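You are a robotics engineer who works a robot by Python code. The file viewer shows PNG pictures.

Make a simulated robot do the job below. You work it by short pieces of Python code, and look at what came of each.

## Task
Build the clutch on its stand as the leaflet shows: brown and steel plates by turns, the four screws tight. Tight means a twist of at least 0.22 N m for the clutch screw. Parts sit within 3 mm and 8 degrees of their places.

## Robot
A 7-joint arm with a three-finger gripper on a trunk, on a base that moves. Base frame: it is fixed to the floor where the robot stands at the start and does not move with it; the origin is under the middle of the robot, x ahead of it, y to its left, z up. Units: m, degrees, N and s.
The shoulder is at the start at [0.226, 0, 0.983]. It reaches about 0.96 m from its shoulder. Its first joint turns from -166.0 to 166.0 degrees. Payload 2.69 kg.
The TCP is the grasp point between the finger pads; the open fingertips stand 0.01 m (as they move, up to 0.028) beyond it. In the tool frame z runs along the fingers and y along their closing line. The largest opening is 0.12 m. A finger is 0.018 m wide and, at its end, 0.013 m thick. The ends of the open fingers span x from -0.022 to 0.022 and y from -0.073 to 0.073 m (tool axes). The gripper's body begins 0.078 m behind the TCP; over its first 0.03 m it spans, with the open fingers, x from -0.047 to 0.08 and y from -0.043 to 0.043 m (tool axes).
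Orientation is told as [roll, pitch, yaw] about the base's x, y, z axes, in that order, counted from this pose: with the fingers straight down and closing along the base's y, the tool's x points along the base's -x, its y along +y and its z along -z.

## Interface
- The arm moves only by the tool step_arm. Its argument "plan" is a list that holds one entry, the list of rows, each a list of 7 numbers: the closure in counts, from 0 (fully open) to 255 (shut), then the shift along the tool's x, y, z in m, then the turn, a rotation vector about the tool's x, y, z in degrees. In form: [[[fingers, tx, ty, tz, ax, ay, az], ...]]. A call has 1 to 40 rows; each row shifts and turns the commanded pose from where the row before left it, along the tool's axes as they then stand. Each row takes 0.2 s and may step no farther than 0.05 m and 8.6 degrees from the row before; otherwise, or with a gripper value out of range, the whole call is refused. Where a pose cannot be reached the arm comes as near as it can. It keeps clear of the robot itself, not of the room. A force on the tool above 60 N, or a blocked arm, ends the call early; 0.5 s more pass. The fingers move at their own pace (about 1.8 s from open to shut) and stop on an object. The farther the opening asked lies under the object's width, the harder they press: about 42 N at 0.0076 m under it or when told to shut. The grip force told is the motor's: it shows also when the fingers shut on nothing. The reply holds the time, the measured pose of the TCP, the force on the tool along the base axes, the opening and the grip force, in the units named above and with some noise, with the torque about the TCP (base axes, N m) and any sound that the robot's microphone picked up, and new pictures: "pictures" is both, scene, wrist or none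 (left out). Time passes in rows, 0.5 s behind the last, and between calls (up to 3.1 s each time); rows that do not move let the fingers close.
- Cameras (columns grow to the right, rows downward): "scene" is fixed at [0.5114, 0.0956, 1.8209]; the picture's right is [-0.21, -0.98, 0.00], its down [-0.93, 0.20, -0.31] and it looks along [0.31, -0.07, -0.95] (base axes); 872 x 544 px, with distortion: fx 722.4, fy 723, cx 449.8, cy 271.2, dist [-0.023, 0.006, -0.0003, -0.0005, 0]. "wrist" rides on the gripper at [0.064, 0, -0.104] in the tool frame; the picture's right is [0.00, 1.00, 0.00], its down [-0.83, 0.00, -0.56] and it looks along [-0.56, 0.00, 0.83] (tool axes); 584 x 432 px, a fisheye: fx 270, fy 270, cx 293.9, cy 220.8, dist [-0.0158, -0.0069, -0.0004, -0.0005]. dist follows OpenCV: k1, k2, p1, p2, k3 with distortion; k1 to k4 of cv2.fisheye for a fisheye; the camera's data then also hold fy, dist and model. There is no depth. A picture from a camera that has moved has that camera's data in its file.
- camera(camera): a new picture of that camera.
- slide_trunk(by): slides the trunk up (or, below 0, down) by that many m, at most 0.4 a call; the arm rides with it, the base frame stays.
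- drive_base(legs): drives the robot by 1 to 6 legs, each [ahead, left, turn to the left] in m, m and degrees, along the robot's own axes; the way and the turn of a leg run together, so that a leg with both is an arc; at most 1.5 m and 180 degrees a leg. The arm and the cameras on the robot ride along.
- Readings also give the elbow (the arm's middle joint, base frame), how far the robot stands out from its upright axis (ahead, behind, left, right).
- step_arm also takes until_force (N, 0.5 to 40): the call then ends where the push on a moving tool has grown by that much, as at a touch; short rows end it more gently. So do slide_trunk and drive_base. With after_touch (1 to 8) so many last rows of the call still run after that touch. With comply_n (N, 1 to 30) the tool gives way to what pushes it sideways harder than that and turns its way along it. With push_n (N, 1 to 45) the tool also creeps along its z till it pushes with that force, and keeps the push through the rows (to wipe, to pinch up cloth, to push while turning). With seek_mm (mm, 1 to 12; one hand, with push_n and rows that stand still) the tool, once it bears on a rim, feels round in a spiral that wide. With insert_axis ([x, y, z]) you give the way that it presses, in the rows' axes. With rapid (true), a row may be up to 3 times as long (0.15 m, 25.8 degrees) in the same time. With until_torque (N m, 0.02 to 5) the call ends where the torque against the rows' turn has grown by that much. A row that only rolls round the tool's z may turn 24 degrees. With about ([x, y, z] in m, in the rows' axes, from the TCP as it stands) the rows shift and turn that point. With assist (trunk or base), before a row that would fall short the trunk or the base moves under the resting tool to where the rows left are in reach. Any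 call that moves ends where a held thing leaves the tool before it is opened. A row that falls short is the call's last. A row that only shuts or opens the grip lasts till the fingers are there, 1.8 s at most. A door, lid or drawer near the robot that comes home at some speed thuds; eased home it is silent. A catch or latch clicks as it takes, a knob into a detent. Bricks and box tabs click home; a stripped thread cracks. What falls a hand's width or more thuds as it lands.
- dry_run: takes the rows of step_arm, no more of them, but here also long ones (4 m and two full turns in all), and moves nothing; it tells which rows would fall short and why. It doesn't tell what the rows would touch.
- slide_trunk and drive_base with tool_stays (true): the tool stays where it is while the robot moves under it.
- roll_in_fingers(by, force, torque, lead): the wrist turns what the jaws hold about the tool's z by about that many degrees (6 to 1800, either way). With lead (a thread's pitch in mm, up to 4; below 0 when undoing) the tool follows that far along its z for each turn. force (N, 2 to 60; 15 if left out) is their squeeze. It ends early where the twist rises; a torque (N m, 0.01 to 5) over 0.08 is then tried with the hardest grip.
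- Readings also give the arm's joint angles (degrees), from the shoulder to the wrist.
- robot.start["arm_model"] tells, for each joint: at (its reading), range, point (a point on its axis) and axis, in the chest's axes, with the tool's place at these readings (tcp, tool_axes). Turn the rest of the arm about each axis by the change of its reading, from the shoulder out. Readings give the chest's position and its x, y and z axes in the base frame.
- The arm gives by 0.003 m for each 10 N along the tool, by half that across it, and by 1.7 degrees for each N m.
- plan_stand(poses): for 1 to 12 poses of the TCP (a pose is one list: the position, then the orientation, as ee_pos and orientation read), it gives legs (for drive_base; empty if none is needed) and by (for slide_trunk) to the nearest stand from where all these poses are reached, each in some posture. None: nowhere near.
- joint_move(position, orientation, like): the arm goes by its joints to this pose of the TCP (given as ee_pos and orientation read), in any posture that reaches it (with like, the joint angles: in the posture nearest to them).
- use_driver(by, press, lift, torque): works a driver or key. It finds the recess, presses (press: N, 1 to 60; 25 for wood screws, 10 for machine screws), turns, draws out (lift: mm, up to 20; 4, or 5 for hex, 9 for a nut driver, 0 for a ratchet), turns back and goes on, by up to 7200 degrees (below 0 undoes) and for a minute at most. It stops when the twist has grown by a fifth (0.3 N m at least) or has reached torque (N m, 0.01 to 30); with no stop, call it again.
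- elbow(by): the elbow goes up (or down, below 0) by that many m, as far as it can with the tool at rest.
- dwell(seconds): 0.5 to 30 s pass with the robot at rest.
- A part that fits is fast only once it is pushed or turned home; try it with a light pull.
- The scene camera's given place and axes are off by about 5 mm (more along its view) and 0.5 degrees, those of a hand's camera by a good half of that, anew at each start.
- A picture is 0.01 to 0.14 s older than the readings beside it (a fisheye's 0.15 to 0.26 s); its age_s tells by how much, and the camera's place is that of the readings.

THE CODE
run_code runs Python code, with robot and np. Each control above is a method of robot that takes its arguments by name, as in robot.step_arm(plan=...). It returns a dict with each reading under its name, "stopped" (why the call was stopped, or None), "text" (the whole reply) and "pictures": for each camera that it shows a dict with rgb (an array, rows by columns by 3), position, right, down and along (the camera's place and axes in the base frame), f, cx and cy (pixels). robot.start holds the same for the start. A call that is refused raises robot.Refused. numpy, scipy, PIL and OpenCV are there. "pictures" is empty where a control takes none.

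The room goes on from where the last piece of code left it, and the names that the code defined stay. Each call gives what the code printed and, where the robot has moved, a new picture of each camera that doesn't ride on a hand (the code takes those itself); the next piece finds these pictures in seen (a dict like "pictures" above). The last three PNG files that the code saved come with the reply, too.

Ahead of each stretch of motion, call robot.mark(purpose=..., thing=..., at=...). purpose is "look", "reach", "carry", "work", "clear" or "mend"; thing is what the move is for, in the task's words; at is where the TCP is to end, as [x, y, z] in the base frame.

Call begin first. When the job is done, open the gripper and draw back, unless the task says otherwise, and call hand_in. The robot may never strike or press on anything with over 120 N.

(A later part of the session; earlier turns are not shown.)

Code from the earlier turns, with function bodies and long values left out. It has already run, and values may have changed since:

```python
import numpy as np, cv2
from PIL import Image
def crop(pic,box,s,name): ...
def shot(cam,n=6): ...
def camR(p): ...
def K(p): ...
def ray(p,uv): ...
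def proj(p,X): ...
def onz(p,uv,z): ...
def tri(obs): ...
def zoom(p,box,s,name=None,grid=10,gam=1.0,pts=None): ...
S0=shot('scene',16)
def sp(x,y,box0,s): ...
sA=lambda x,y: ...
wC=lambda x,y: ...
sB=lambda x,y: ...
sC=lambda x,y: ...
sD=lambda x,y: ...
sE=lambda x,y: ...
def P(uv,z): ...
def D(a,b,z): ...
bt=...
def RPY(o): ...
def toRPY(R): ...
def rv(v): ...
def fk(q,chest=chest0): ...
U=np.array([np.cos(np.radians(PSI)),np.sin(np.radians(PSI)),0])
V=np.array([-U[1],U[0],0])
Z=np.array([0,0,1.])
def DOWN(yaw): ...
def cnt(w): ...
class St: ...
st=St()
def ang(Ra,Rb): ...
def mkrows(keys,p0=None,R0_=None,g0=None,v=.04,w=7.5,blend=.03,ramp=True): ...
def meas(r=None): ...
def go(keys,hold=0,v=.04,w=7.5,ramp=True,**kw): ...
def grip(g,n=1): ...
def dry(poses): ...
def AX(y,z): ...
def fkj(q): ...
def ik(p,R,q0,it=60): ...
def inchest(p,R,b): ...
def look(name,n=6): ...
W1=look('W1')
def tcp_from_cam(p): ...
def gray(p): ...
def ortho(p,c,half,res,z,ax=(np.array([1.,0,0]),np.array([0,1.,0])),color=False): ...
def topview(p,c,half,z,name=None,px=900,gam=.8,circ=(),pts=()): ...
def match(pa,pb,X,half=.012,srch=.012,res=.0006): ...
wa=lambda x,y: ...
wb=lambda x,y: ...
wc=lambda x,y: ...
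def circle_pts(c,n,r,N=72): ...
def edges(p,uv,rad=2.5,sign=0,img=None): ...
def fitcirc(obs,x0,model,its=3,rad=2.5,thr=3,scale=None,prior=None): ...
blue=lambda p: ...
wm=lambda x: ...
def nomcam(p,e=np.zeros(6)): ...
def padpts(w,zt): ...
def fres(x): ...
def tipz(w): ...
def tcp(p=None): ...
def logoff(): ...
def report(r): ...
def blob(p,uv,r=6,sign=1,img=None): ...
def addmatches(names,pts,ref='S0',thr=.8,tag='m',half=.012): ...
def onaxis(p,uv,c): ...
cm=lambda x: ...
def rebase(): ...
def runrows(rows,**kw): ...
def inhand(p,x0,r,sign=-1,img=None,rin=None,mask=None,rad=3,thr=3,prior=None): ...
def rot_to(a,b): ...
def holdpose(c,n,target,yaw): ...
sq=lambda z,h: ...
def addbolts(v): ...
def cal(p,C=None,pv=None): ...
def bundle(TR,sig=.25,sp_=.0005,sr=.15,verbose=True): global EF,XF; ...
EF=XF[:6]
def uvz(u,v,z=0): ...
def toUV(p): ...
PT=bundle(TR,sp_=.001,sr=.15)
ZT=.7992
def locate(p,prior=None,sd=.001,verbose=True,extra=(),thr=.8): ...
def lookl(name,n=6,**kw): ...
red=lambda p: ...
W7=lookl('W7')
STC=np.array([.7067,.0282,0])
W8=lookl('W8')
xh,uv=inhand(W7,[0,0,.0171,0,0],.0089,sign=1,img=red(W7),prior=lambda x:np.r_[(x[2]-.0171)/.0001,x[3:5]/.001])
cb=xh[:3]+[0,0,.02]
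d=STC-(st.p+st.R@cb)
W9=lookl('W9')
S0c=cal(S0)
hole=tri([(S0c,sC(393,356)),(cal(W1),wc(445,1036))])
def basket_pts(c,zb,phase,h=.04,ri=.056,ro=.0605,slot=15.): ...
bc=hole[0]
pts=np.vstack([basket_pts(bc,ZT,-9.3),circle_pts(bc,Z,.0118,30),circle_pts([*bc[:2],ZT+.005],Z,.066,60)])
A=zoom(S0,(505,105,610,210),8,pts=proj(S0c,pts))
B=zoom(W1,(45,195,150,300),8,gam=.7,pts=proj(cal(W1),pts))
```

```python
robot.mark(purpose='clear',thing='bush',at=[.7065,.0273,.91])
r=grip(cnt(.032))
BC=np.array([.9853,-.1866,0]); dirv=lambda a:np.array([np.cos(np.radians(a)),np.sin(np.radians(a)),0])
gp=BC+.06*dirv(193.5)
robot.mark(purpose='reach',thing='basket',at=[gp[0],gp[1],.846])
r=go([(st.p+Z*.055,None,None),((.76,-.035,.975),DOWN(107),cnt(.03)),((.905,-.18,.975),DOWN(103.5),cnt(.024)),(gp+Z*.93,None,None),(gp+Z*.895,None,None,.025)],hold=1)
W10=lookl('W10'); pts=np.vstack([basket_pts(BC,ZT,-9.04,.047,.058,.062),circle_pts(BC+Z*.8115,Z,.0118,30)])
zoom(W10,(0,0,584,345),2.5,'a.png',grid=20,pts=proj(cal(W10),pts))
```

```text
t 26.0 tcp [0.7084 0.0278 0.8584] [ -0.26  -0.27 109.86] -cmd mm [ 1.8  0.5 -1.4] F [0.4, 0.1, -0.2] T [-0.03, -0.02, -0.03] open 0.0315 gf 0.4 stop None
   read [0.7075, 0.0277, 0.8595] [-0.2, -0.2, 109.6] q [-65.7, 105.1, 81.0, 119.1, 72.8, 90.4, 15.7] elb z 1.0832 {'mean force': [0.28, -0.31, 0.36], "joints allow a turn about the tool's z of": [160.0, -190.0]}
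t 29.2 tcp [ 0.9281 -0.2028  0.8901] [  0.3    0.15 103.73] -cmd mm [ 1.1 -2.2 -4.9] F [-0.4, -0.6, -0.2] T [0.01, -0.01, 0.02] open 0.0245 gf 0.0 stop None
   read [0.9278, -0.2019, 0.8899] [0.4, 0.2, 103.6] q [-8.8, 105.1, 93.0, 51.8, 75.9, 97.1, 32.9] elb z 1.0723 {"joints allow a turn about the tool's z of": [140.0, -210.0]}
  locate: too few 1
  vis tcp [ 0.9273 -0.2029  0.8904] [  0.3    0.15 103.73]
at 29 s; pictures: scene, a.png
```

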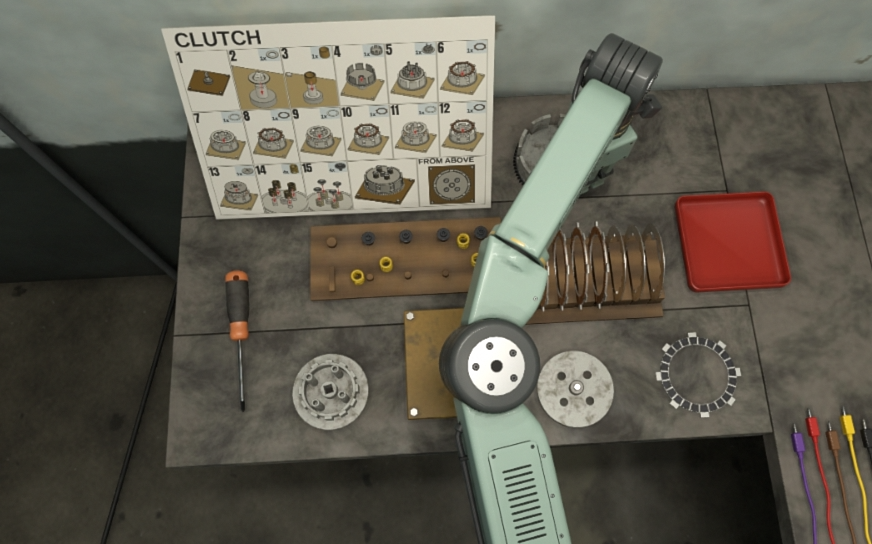

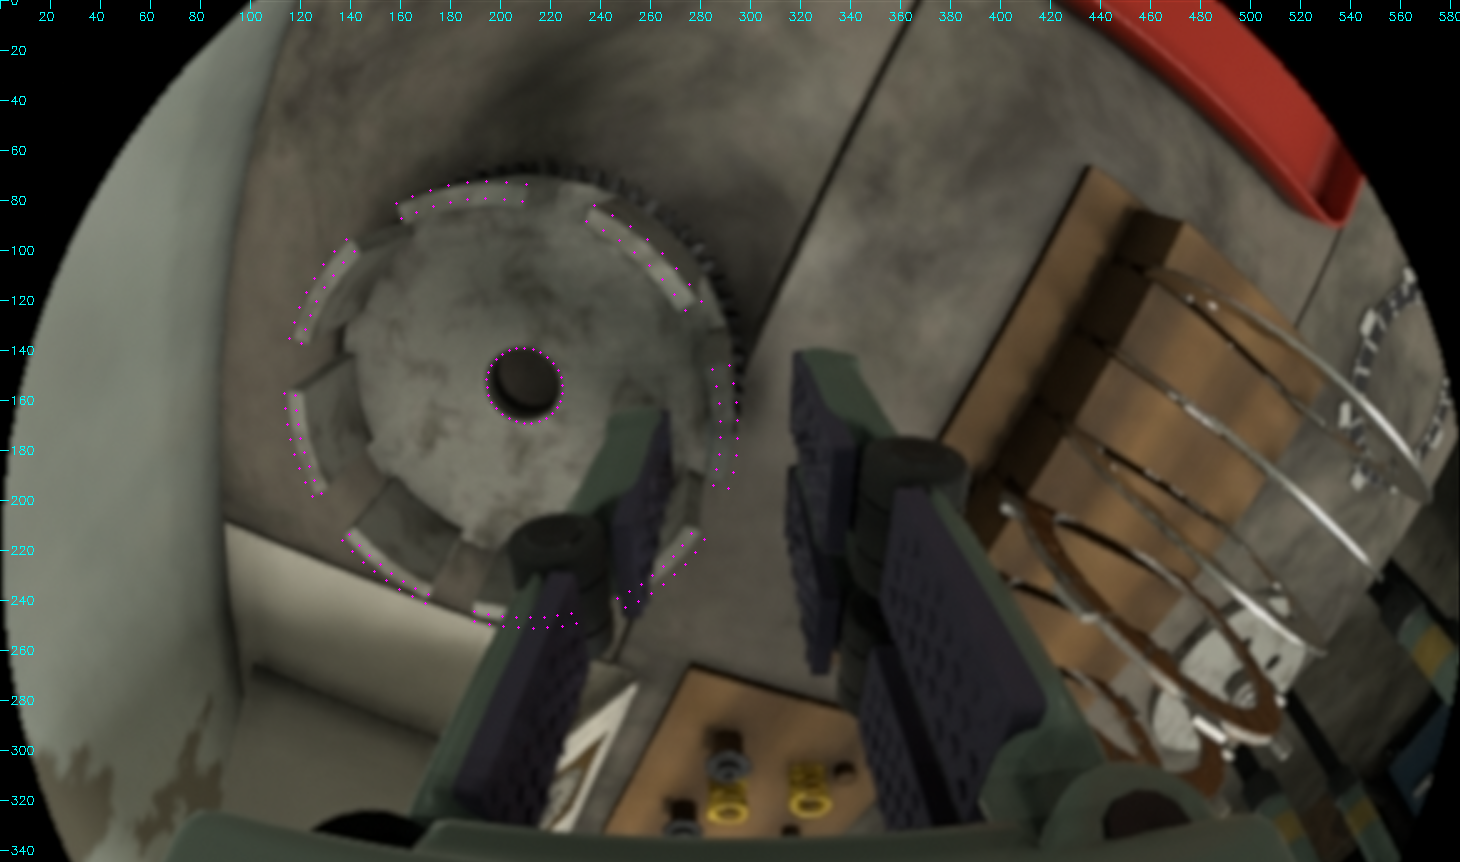

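```python
def ring(c,r,N=160,R=np.eye(3),ph=0):
    t=np.linspace(0,2*np.pi,N,endpoint=False)+np.radians(ph); return np.array(c)+(r*np.c_[np.cos(t),np.sin(t),0*t])@R.T
tt=np.linspace(0,360,160,endpoint=False); wallmask=np.abs((tt%45)-22.5)<12.5
def fingermask(p,grow=4):
    f=p['f32']; hsv=cv2.cvtColor(p['rgb'],cv2.COLOR_RGB2HSV); w=p['open']; m=np.zeros(f.shape[:2],np.uint8); c=nomcam(p,EF); zt=tipz(w)
    for xa,xb,s in[(-.009,.009,-1),(.004,.022,1),(-.022,-.004,1)]:
        for box in([(x,s*(w/2+y),z) for x in(xa,xb) for y in(0,.0135) for z in(zt,zt-.02,zt-.046)],[(x,s*y,z) for x in(xa,xb) for y,z in[(w/2+.004,zt-.04),(w/2+.022,zt-.04),(w/2+.022,zt-.055),(.022,-.078),(.044,-.078)]]):
            cv2.fillConvexPoly(m,cv2.convexHull(proj(c,box).astype(np.int32)),1)
    m[324:]=1; yy,xx=np.mgrid[:432,:584]; m[np.hypot(xx-294,yy-221)>285]=1
    return cv2.dilate(m,np.ones((2*grow+1,2*grow+1),np.uint8))>0
def vis(p,extra=None):
    fm=fingermask(p) if p['model']=='fisheye' else np.zeros((544,872),bool)
    def mk(X,uv):
        q=np.clip(uv.round().astype(int),0,[fm.shape[1]-1,fm.shape[0]-1]); ok=~fm[q[:,1],q[:,0]]&(uv[:,1]>3)&(uv[:,0]>3)
        return ok&(True if extra is None else (extra(X) if callable(extra) else extra))
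    return mk
bm=lambda x:[ring([x[0],x[1],x[2]],x[3],ph=-9.04),ring([x[0],x[1],x[2]],x[4],ph=-9.04),ring([x[0],x[1],x[5]],x[6])]
xk=fitcirc([(p,i,s,None,vis(p,wallmask if i<2 else None)) for p in(W10,S0) for i,s in[(0,1),(1,-1),(2,1)]],[*BC[:2],.8462,.058,.062,.8115,.0115],bm,thr=2.5,rad=2)
pts=np.vstack([basket_pts(xk[:2],0,-9.04,xk[2],xk[3],xk[4]),bm(xk)[2][::4]])
zoom(W10,(100,55,320,265),6,'a.png',gam=.7,pts=proj(cal(W10),pts))
Image.fromarray((W10['rgb']*(1-.5*fingermask(W10))[...,None]).astype(np.uint8)).save('b.png')
```

```text
fit [ 0.986  -0.1867  0.8437  0.0566  0.0615  0.8108  0.0115] med px 0.2 n [65, 66, 160, 87, 88, 160]
at 29 s; pictures: a.png, b.png
```

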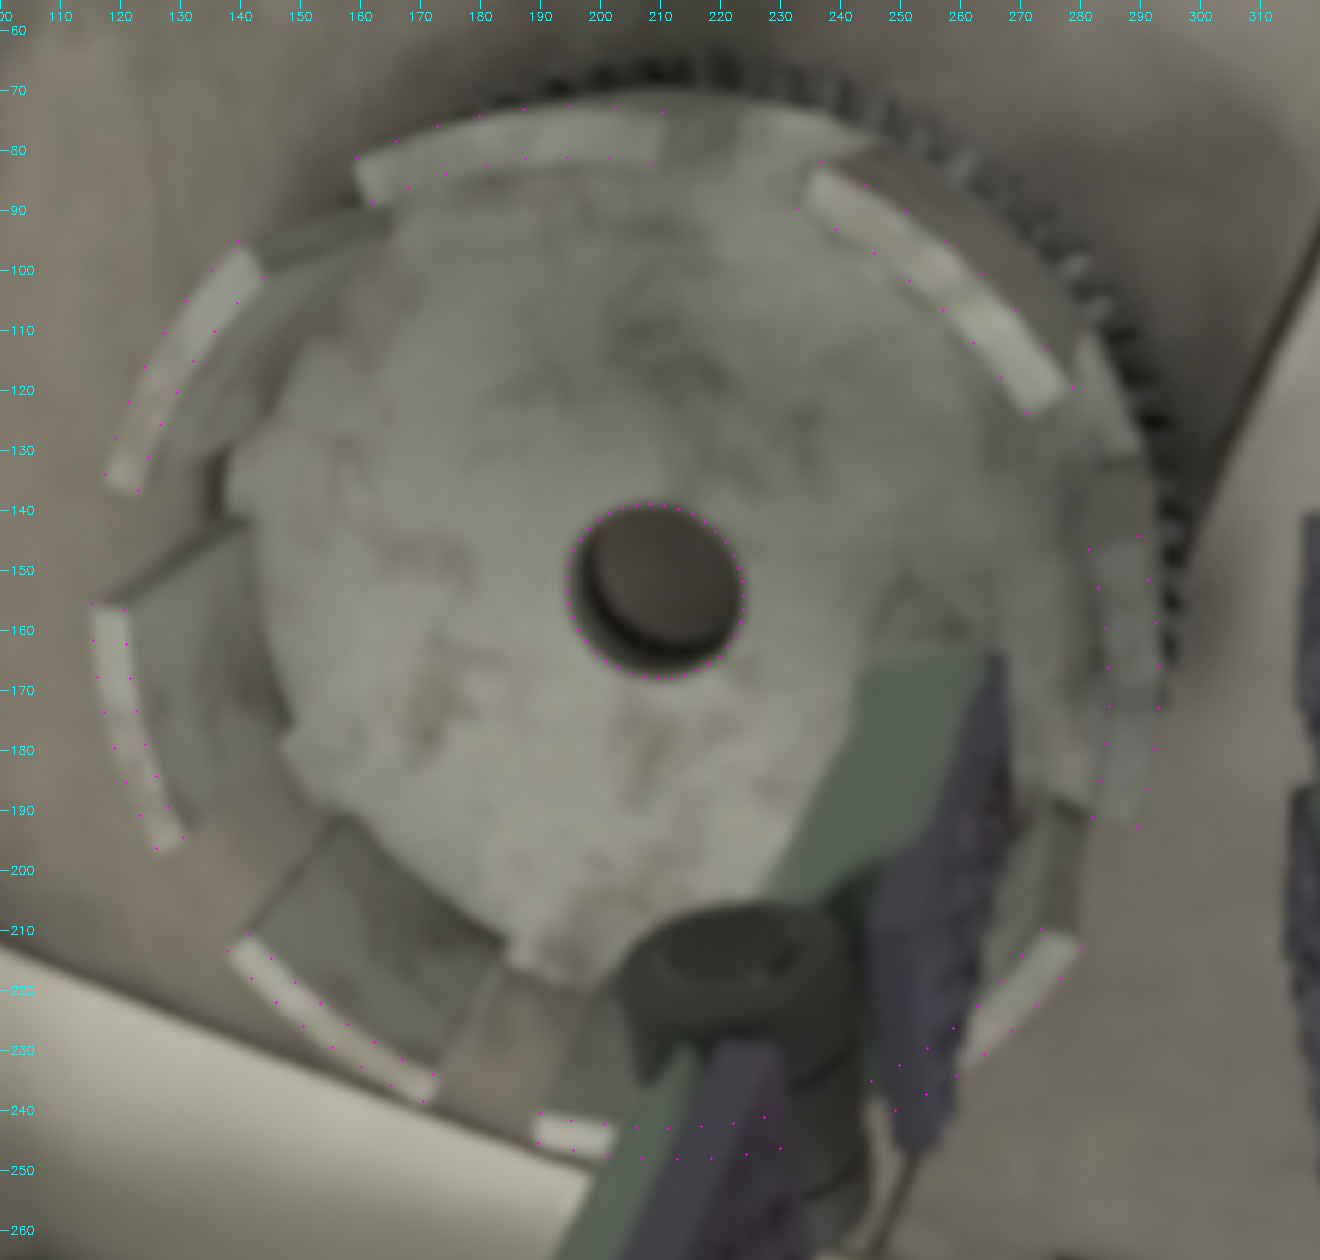

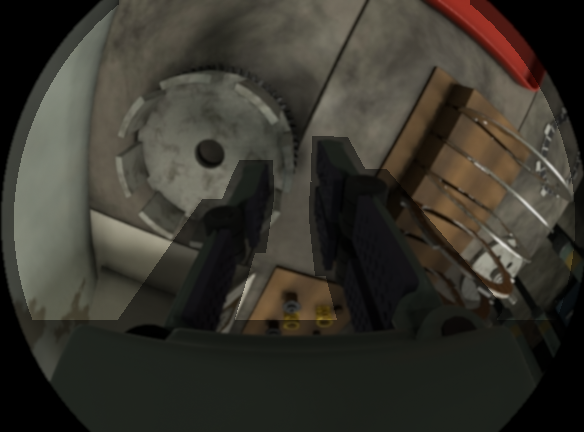

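```python
BC=np.r_[xk[:2],0]; gp=BC+.0586*dirv(193.5)
r=go([(gp+Z*.872,DOWN(103.5),cnt(.02),.02),(gp+Z*.8425,None,cnt(.016),.015)])
if not r['stopped']: r=grip(255)
W11=look('W11'); st.p,st.R=tcp(W11)
bm2=lambda x:[ring(np.array(x[:3])+rv([x[3],x[4],0])@[0,0,h],rr,R=rv([x[3],x[4],0]),ph=PH) for rr,h in[(.0566,.033),(.0615,.033),(.0115,0)]]
PH=-9.04
def fitbasket(p,x0,**kw): return fitcirc([(p,i,s,None,vis(p,wallmask if i<2 else None)) for i,s in[(0,1),(1,-1),(2,1)]],x0,bm2,thr=2.,**kw)
x11=fitbasket(W11,[*BC[:2],.8108,0,0],rad=4); print('in hand',st.R.T@(x11[:3]-st.p))
zoom(W11,(60,30,380,320),4,'a.png',gam=.7,pts=proj(cal(W11),np.vstack(bm2(x11))))
```

```text
t 30.6 tcp [ 0.9291 -0.1994  0.845 ] [ -0.21  -0.08 103.22] -cmd mm [0.1 0.9 2.5] F [0.5, 0.5, -0.4] T [-0.01, 0.0, 0.01] open 0.016 gf 0.1 stop None
   read [0.9287, -0.1989, 0.8437] [-0.1, -0.1, 103.2] q [-10.6, 101.8, 94.6, 55.7, 77.8, 92.9, 31.9] elb z 1.0525 {"joints allow a turn about the tool's z of": [140.0, -210.0]}
t 31.5 tcp [ 0.9287 -0.1998  0.8447] [ -0.16  -0.09 103.23] -cmd mm [-0.3  0.5  2.2] F [-1.5, -1.0, -0.5] T [-0.01, -0.01, 0.01] open 0.0058 gf 40.7 stop None
   read [0.9282, -0.1992, 0.8434] [0.0, -0.1, 103.2] q [-10.6, 101.8, 94.6, 55.8, 77.8, 93.0, 31.8] elb z 1.0525 {'mean force': [-0.74, -0.2, 0.04], "joints allow a turn about the tool's z of": [140.0, -210.0]}
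fit [ 0.9857 -0.187   0.8153 -0.3502 -0.1996] med px 0.19 n [54, 56, 160]
in hand [ 0.0005 -0.0583  0.0296]
at 32 s; pictures: scene, a.png
```

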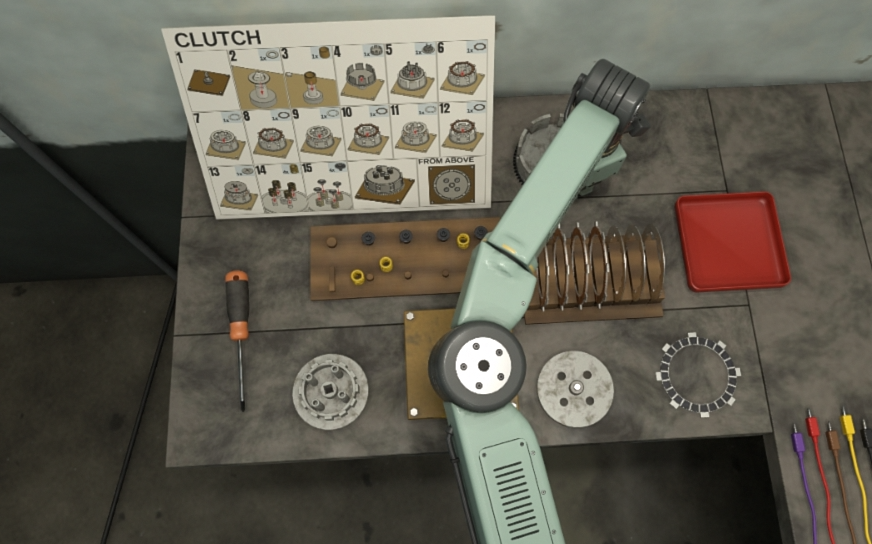

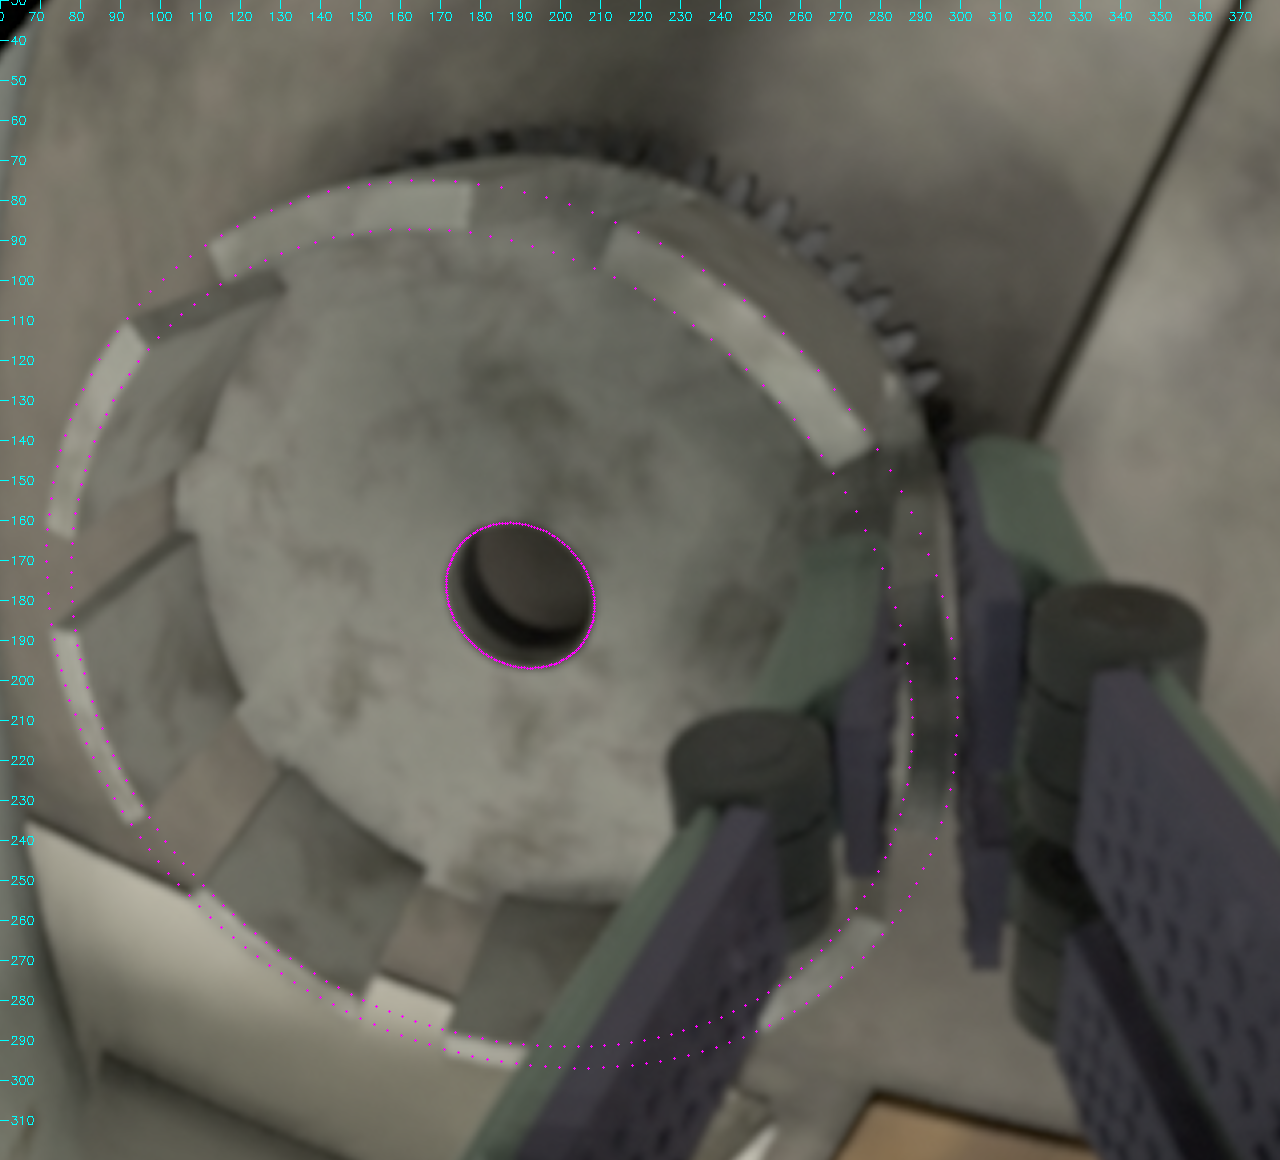

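```python
robot.mark(purpose='carry',thing='basket',at=[.650,.0145,.865])
c11=st.R.T@(x11[:3]-st.p)
r=go([(st.p+Z*.02,None,None,.015),(st.p+Z*.145-U*.012,None,None,.035)],hold=2)
W12=look('W12'); st.p,st.R=tcp(W12)
x12=fitbasket(W12,[*(st.p+st.R@c11),0,0],rad=6); x12=fitbasket(W12,x12,rad=3); print('in hand',st.R.T@(x12[:3]-st.p))
zoom(W12,(60,30,380,320),4,'a.png',gam=.7,pts=proj(cal(W12),np.vstack(bm2(x12))))
```

```text
t 33.5 tcp [ 0.9167 -0.1966  0.9884] [  0.27  -0.07 103.23] -cmd mm [-0.2  1.4 -1.3] F [0.2, -0.5, -6.8] T [-0.11, 0.38, 0.0] open 0.0058 gf 41.0 stop None
   read [0.9152, -0.195, 0.9879] [0.3, -0.2, 103.1] q [-5.9, 112.2, 90.5, 43.7, 73.7, 105.8, 36.8] elb z 1.1185 {'mean force': [-0.54, -0.12, -6.83], "joints allow a turn about the tool's z of": [130.0, -210.0]}
fit [ 0.9733 -0.1836  0.9569 -0.8176  1.2818] med px 0.2 n [55, 46, 123]
fit [ 0.9733 -0.1836  0.9569 -0.8176  1.2744] med px 0.2 n [55, 46, 123]
in hand [ 0.0004 -0.0582  0.0312]
at 33 s; pictures: scene, a.png
```

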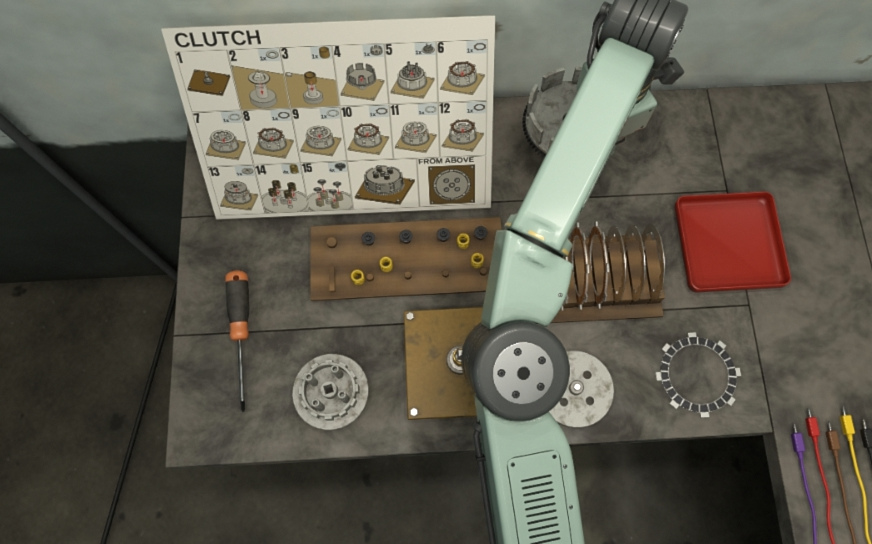

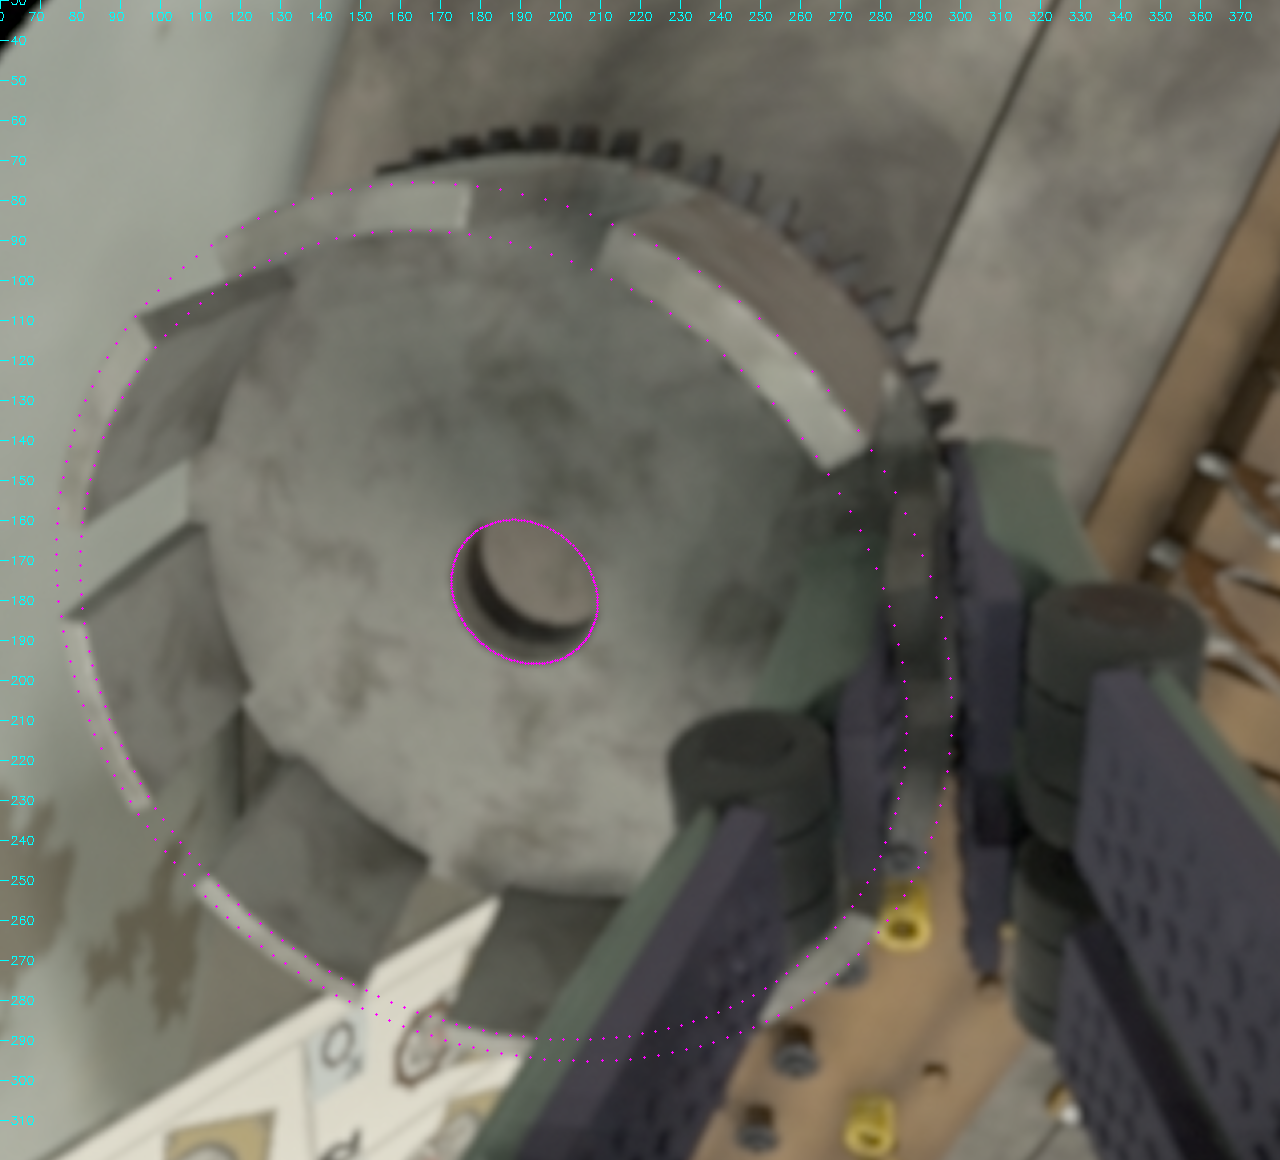

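```python
cB=st.R.T@(x12[:3]-st.p); nB=st.R.T@(rv([x12[3]+.35,x12[4]+.2,0])@-Z)
pp,Rp=holdpose(cB,nB,STC+Z*.887,103.5); print(pp,toRPY(Rp))
r=go([(st.p-U*.07+Z*.005,None,None),(np.r_[(pp-V*.03+U*.02)[:2],.99],Rp,None),(pp+Z*.035,Rp,None),(pp,Rp,None,.02)],v=.035,hold=2)
W13=lookl('W13')
x13=fitbasket(W13,[*(st.p+st.R@cB),0,0],rad=4); print('in hand',st.R.T@(x13[:3]-st.p))
zoom(W13,(0,0,584,345),2.5,'b.png',gam=.8,pts=proj(cal(W13),np.vstack(bm2(x13)+[list(PT[k] for k in('bolt','boltFL','boltNR','boltNL'))])))
zoom(W13,(160,140,230,210),12,'a.png',gam=.7,pts=proj(cal(W13),np.vstack([bm2(x13)[2],sq(.866,.004),ring(x13[:3]-Z*.013,.0115)])))
```

```text
[0.6493 0.0147 0.9169] [ -1.2728  -0.1838 103.502 ]
t 36.9 tcp [0.6488 0.0155 0.9147] [ -1.59  -0.29 103.29] -cmd mm [-0.5  0.8 -2.2] F [0.2, 0.2, -7.1] T [-0.1, 0.39, -0.02] open 0.0058 gf 42.0 stop None
   read [0.6488, 0.0164, 0.9154] [-1.6, -0.3, 103.2] q [-69.8, 105.7, 68.6, 126.8, 66.1, 96.7, 15.4] elb z 1.0943 {'mean force': [0.42, 0.08, -7.46], "joints allow a turn about the tool's z of": [160.0, -60.0]}
  locate n 11 inl 9 med 0.2 shift mm [ 0.2 -0.6  1. ] [-0.02 -0.01  0.06] sd [0.29 0.26 0.27]
  vis tcp [0.649  0.0148 0.9156] [ -1.6   -0.27 103.35]
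fit [ 0.7065  0.028   0.8861 -0.1774 -0.6779] med px 0.2 n [55, 55, 160]
in hand [ 0.0007 -0.0582  0.0311]
at 37 s; pictures: scene, b.png, a.png
```

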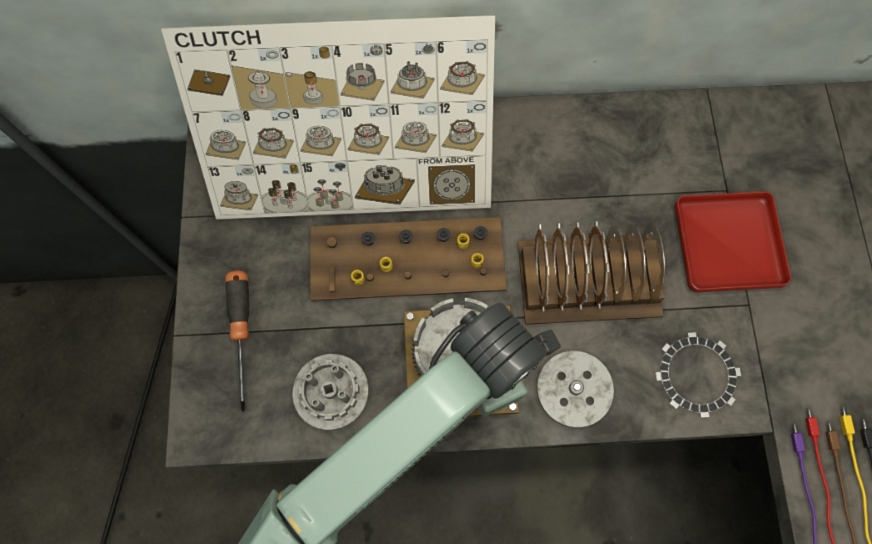

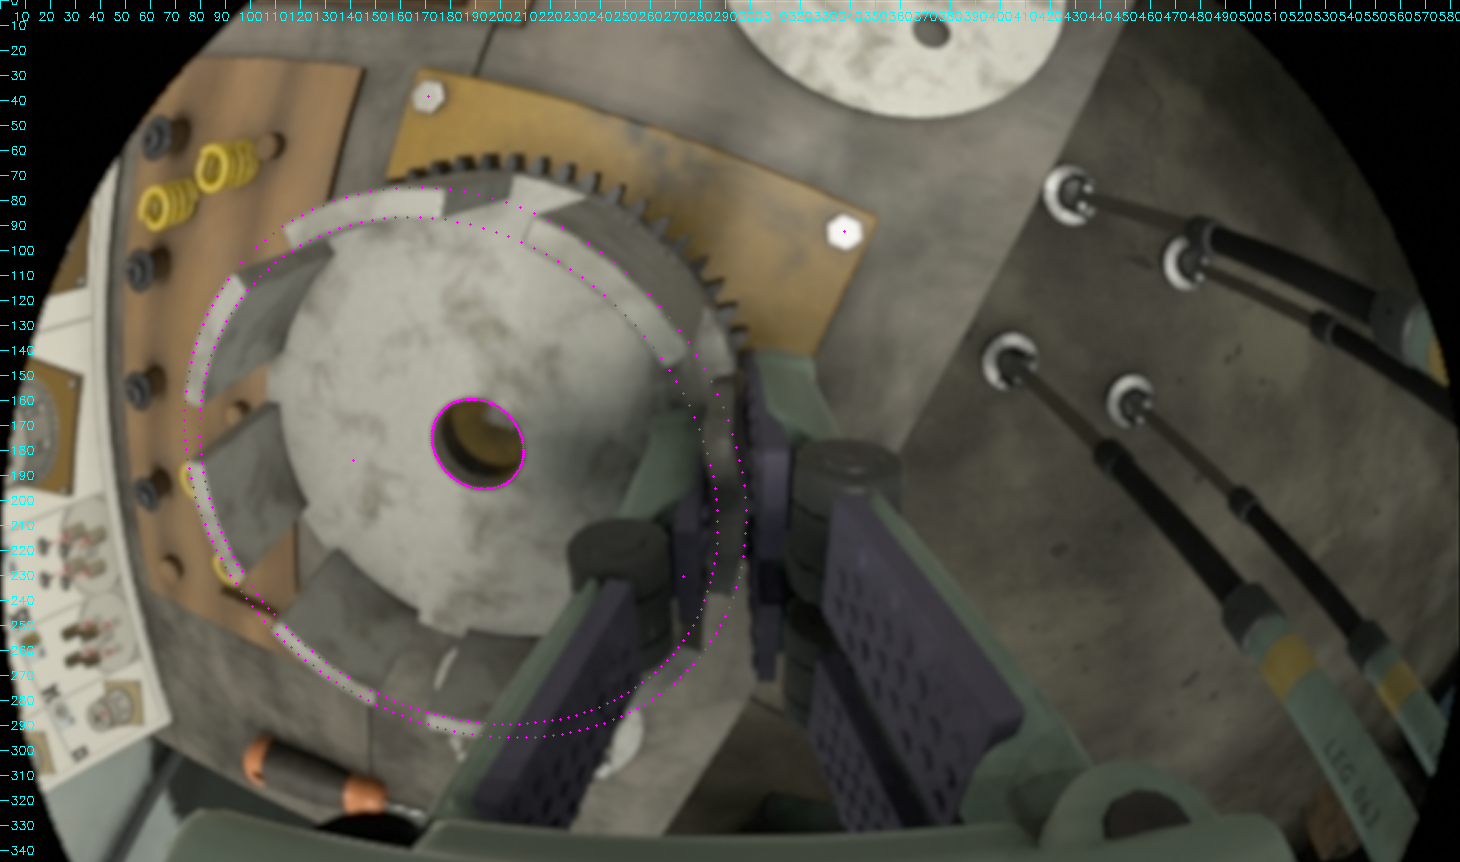

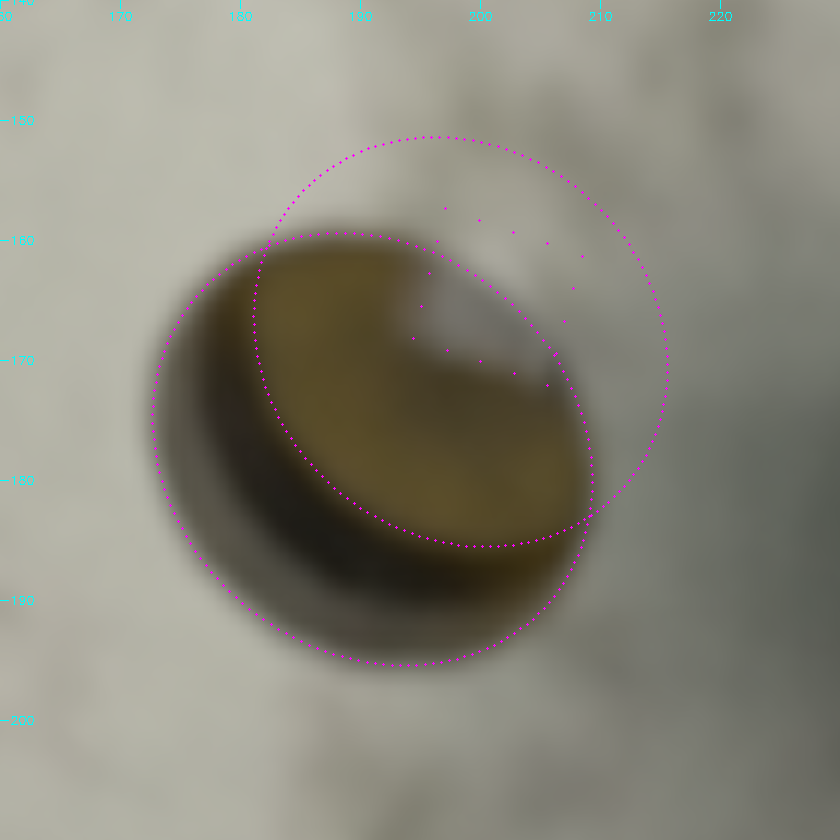

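```python
cB=st.R.T@(x13[:3]-st.p); Rn=rv([0,.35,0])@st.R
r=go([(STC+Z*.862-Rn@cB,Rn,None,.005)],ramp=False,until_force=4)
W14=lookl('W14')
x14=fitbasket(W14,[*(st.p+st.R@cB),0,0],rad=3); print('in hand',st.R.T@(x14[:3]-st.p))
zoom(W14,(160,140,230,210),12,'a.png',gam=.7,pts=proj(cal(W14),np.vstack([bm2(x14)[2],sq(.866,.004),sq(.862,.0055),ring(STC+Z*.842,.0113,60)])))
```

```text
t 38.4 tcp [0.6502 0.0158 0.8909] [ -1.56  -0.29 103.42] -cmd mm [ 0.9  0.7 -1. ] F [0.0, 0.5, -6.9] T [-0.1, 0.41, -0.01] open 0.0058 gf 41.8 stop None
   read [0.6501, 0.0162, 0.8915] [-1.6, -0.3, 103.2] q [-69.9, 104.2, 71.6, 128.4, 69.0, 94.9, 15.1] elb z 1.0789 {"joints allow a turn about the tool's z of": [160.0, -80.0]}
  locate n 10 inl 9 med 0.19 shift mm [ 0.4 -0.1  1. ] [-0.04 -0.   -0.02] sd [0.27 0.21 0.27]
  vis tcp [0.6506 0.0156 0.8919] [ -1.56  -0.26 103.4 ]
fit [ 0.7081  0.0287  0.8624 -0.2054 -0.6474] med px 0.2 n [55, 55, 160]
in hand [ 0.0007 -0.0581  0.0311]
at 38 s; pictures: scene, a.png
```

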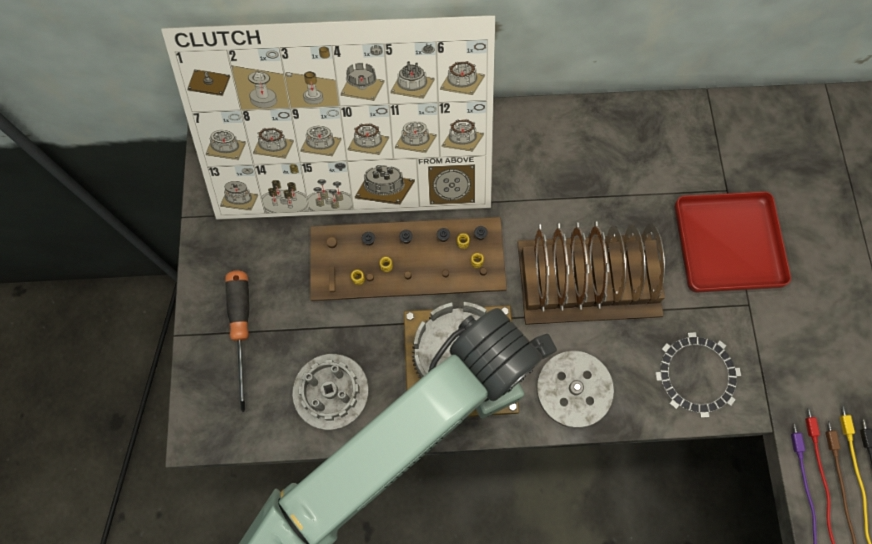

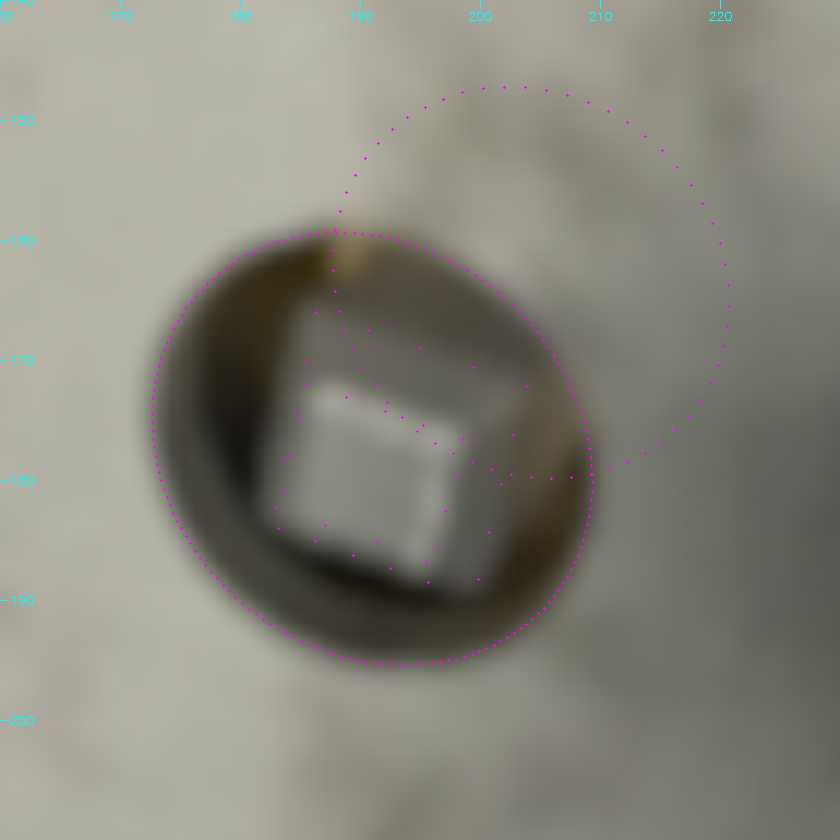

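```python
d=np.array([-.0017,-.0008,0])
r=go([(st.p+d-Z*.003,None,None,.002),(st.p+d-Z*.031,None,None,.003)],ramp=False,until_force=6)
W15=lookl('W15')
x15=fitbasket(W15,[*(st.p+st.R@cB),0,0],rad=4); print('in hand',st.R.T@(x15[:3]-st.p))
zoom(W15,(150,140,230,220),11,'a.png',gam=.7,pts=proj(cal(W15),np.vstack([bm2(x15)[2],sq(.866,.004),ring(STC+Z*.842,.0113,60)])))
```

```text
t 41.4 tcp [0.6492 0.0143 0.8676] [ -1.68  -0.23 103.38] -cmd mm [ 0.3 -0.5  6.7] F [0.1, 0.0, -3.7] T [-0.08, 0.34, 0.01] open 0.0058 gf 41.4 stop stopped in row 12: the force on the tool changed by as much as was asked; the commanded pose now lies on the row's line, as far along as the tool got
   read [0.6463, 0.0144, 0.8667] [-1.7, -0.4, 103.3] q [-69.9, 102.8, 74.6, 130.6, 72.0, 92.9, 13.9] elb z 1.0736 {"joints allow a turn about the tool's z of": [160.0, -100.0], 'stopped in row 12': "the force on the tool changed by as much as was asked; the commanded pose now lies on the row's line, as far along as the tool got"}
  locate n 11 inl 11 med 0.34 shift mm [-1.3 -0.5 -0.7] [0.05 0.03 0.05] sd [0.24 0.19 0.24]
  vis tcp [0.6478 0.0139 0.867 ] [ -1.66  -0.28 103.43]
fit [ 0.7053  0.027   0.8379 -0.245  -0.8774] med px 0.3 n [55, 54, 112]
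in hand [ 0.0007 -0.058   0.0308]
at 41 s; pictures: scene, a.png
```

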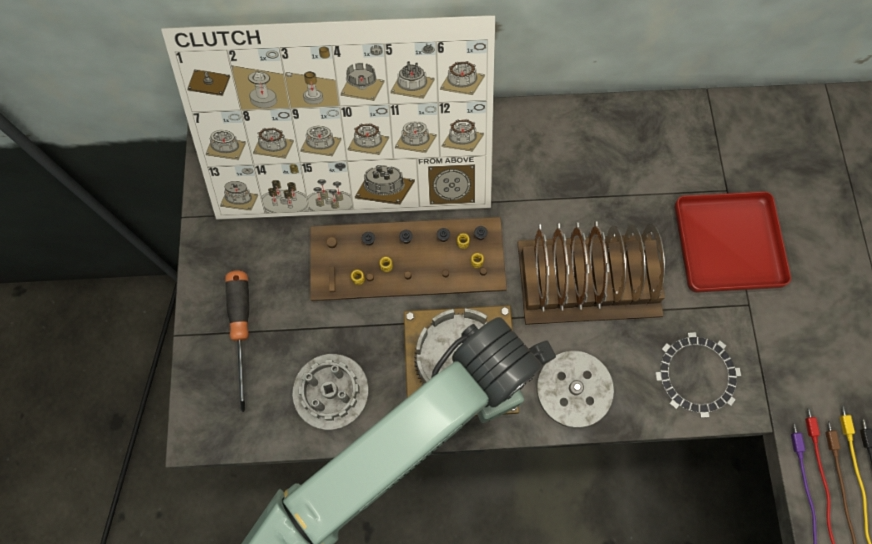

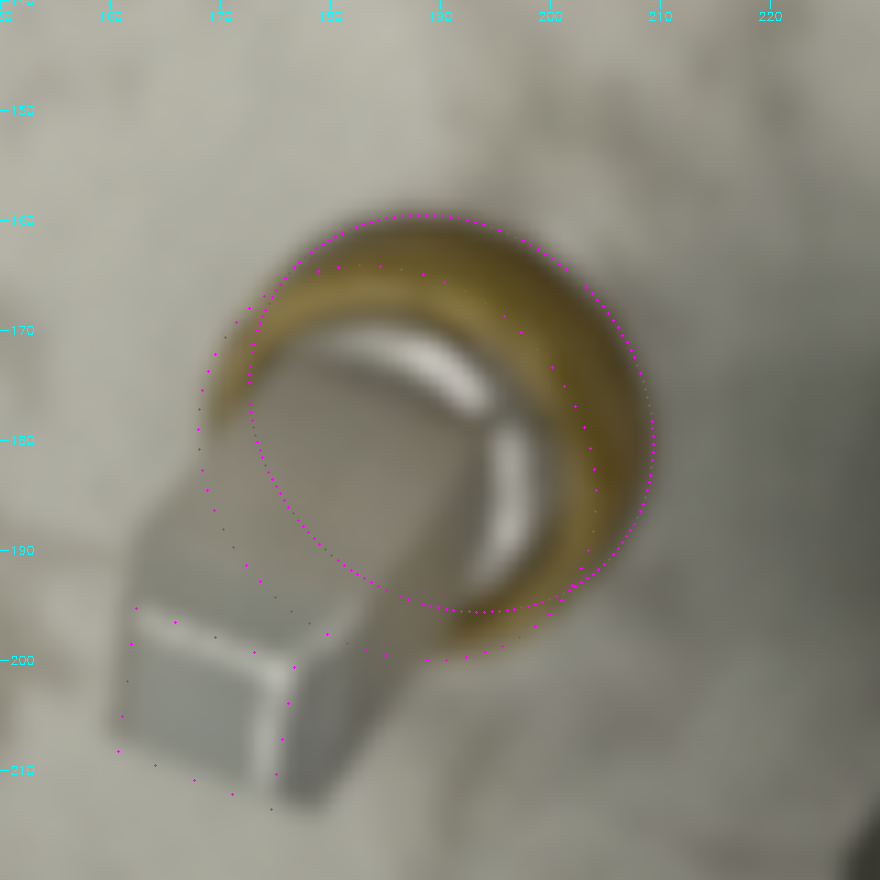

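```python
S0c=cal(S0)
pq=[sB(*q) for q in[(169,489),(327,440),(369,595),(210,644)]]
hubc=onz(S0c,sB(299,579),.803)[0]; print(hubc)
for z in(.845,.85,.855,.86): q=onz(S0c,pq,z); print(z,q.mean(0),np.degrees(np.arctan2(*(q-q.mean(0))[:,1::-1].T)))
r=go([(st.p-Z*.0013,None,None,.002)],ramp=False)
robot.mark(purpose='clear',thing='basket',at=[.648,.014,.92])
r=grip(cnt(.018))
W16=lookl('W16')
x16=fitbasket(W16,x15,rad=4)
robot.mark(purpose='reach',thing='hub',at=[hubc[0],hubc[1],.86])
r=go([(st.p+Z*.05,None,None),((.68,.13,.935),DOWN(125),cnt(.07)),((hubc[0],hubc[1],.90),DOWN(140.4),cnt(.08),.025)],hold=1)
W17=lookl('W17'); zoom(W17,(0,0,584,345),2.5,'a.png',gam=.8,grid=20)
```

```text
[0.7029 0.2177 0.803 ]
0.845 [0.7049 0.2179 0.845 ] [  50.7379  -39.604  -129.5624  140.3922]
0.85 [0.7039 0.2173 0.85  ] [  50.7379  -39.604  -129.5624  140.3922]
0.855 [0.7029 0.2167 0.855 ] [  50.7379  -39.604  -129.5624  140.3922]
0.86 [0.7019 0.216  0.86  ] [  50.7379  -39.604  -129.5624  140.3922]
t 41.9 tcp [0.6473 0.0139 0.8666] [ -1.78  -0.25 103.35] -cmd mm [-0.5 -0.   1. ] F [-1.3, 0.8, -3.5] T [0.0, 0.27, 0.0] open 0.0058 gf 41.9 stop None
   read [0.6469, 0.0161, 0.8665] [-1.8, -0.2, 103.2] q [-70.1, 102.7, 74.6, 130.7, 72.1, 92.9, 14.1] elb z 1.0709 {"joints allow a turn about the tool's z of": [160.0, -100.0]}
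t 42.6 tcp [0.6484 0.0144 0.8656] [ -1.2   -0.01 103.42] -cmd mm [ 0.6  0.5 -0. ] F [-0.4, 0.4, 0.0] T [0.01, 0.01, -0.04] open 0.0177 gf 0.4 stop None
   read [0.6478, 0.0153, 0.8654] [-1.1, -0.1, 103.2] q [-69.9, 102.5, 74.9, 130.2, 71.8, 93.0, 14.3] elb z 1.0682 {'mean force': [0.08, 0.16, -0.76], "joints allow a turn about the tool's z of": [160.0, -100.0]}
  locate n 10 inl 8 med 0.17 shift mm [-0.1 -0.  -0.3] [0.02 0.02 0.02] sd [0.24 0.19 0.24]
  vis tcp [0.6482 0.0144 0.8654] [ -1.18  -0.04 103.44]
fit [ 0.7054  0.0274  0.8377 -0.3207 -0.2999] med px 0.31 n [72, 64, 107]
t 45.0 tcp [0.7033 0.2183 0.9005] [ -0.1   -0.03 140.47] -cmd mm [0.4 0.6 0.5] F [-0.1, 0.4, 0.0] T [0.02, 0.01, 0.0] open 0.0796 gf 0.0 stop None
   read [0.7033, 0.218, 0.8991] [-0.1, -0.1, 140.4] q [-83.6, 103.1, 76.8, 106.9, 73.5, 98.5, 13.6] elb z 1.0748 {"joints allow a turn about the tool's z of": [160.0, -90.0]}
  locate n 36 inl 32 med 0.26 shift mm [-0.8 -0.8 -0.3] [ 0.   -0.    0.05] sd [0.24 0.22 0.15]
  vis tcp [0.7025 0.2176 0.9002] [ -0.1   -0.03 140.52]
at 45 s; pictures: scene, a.png
```

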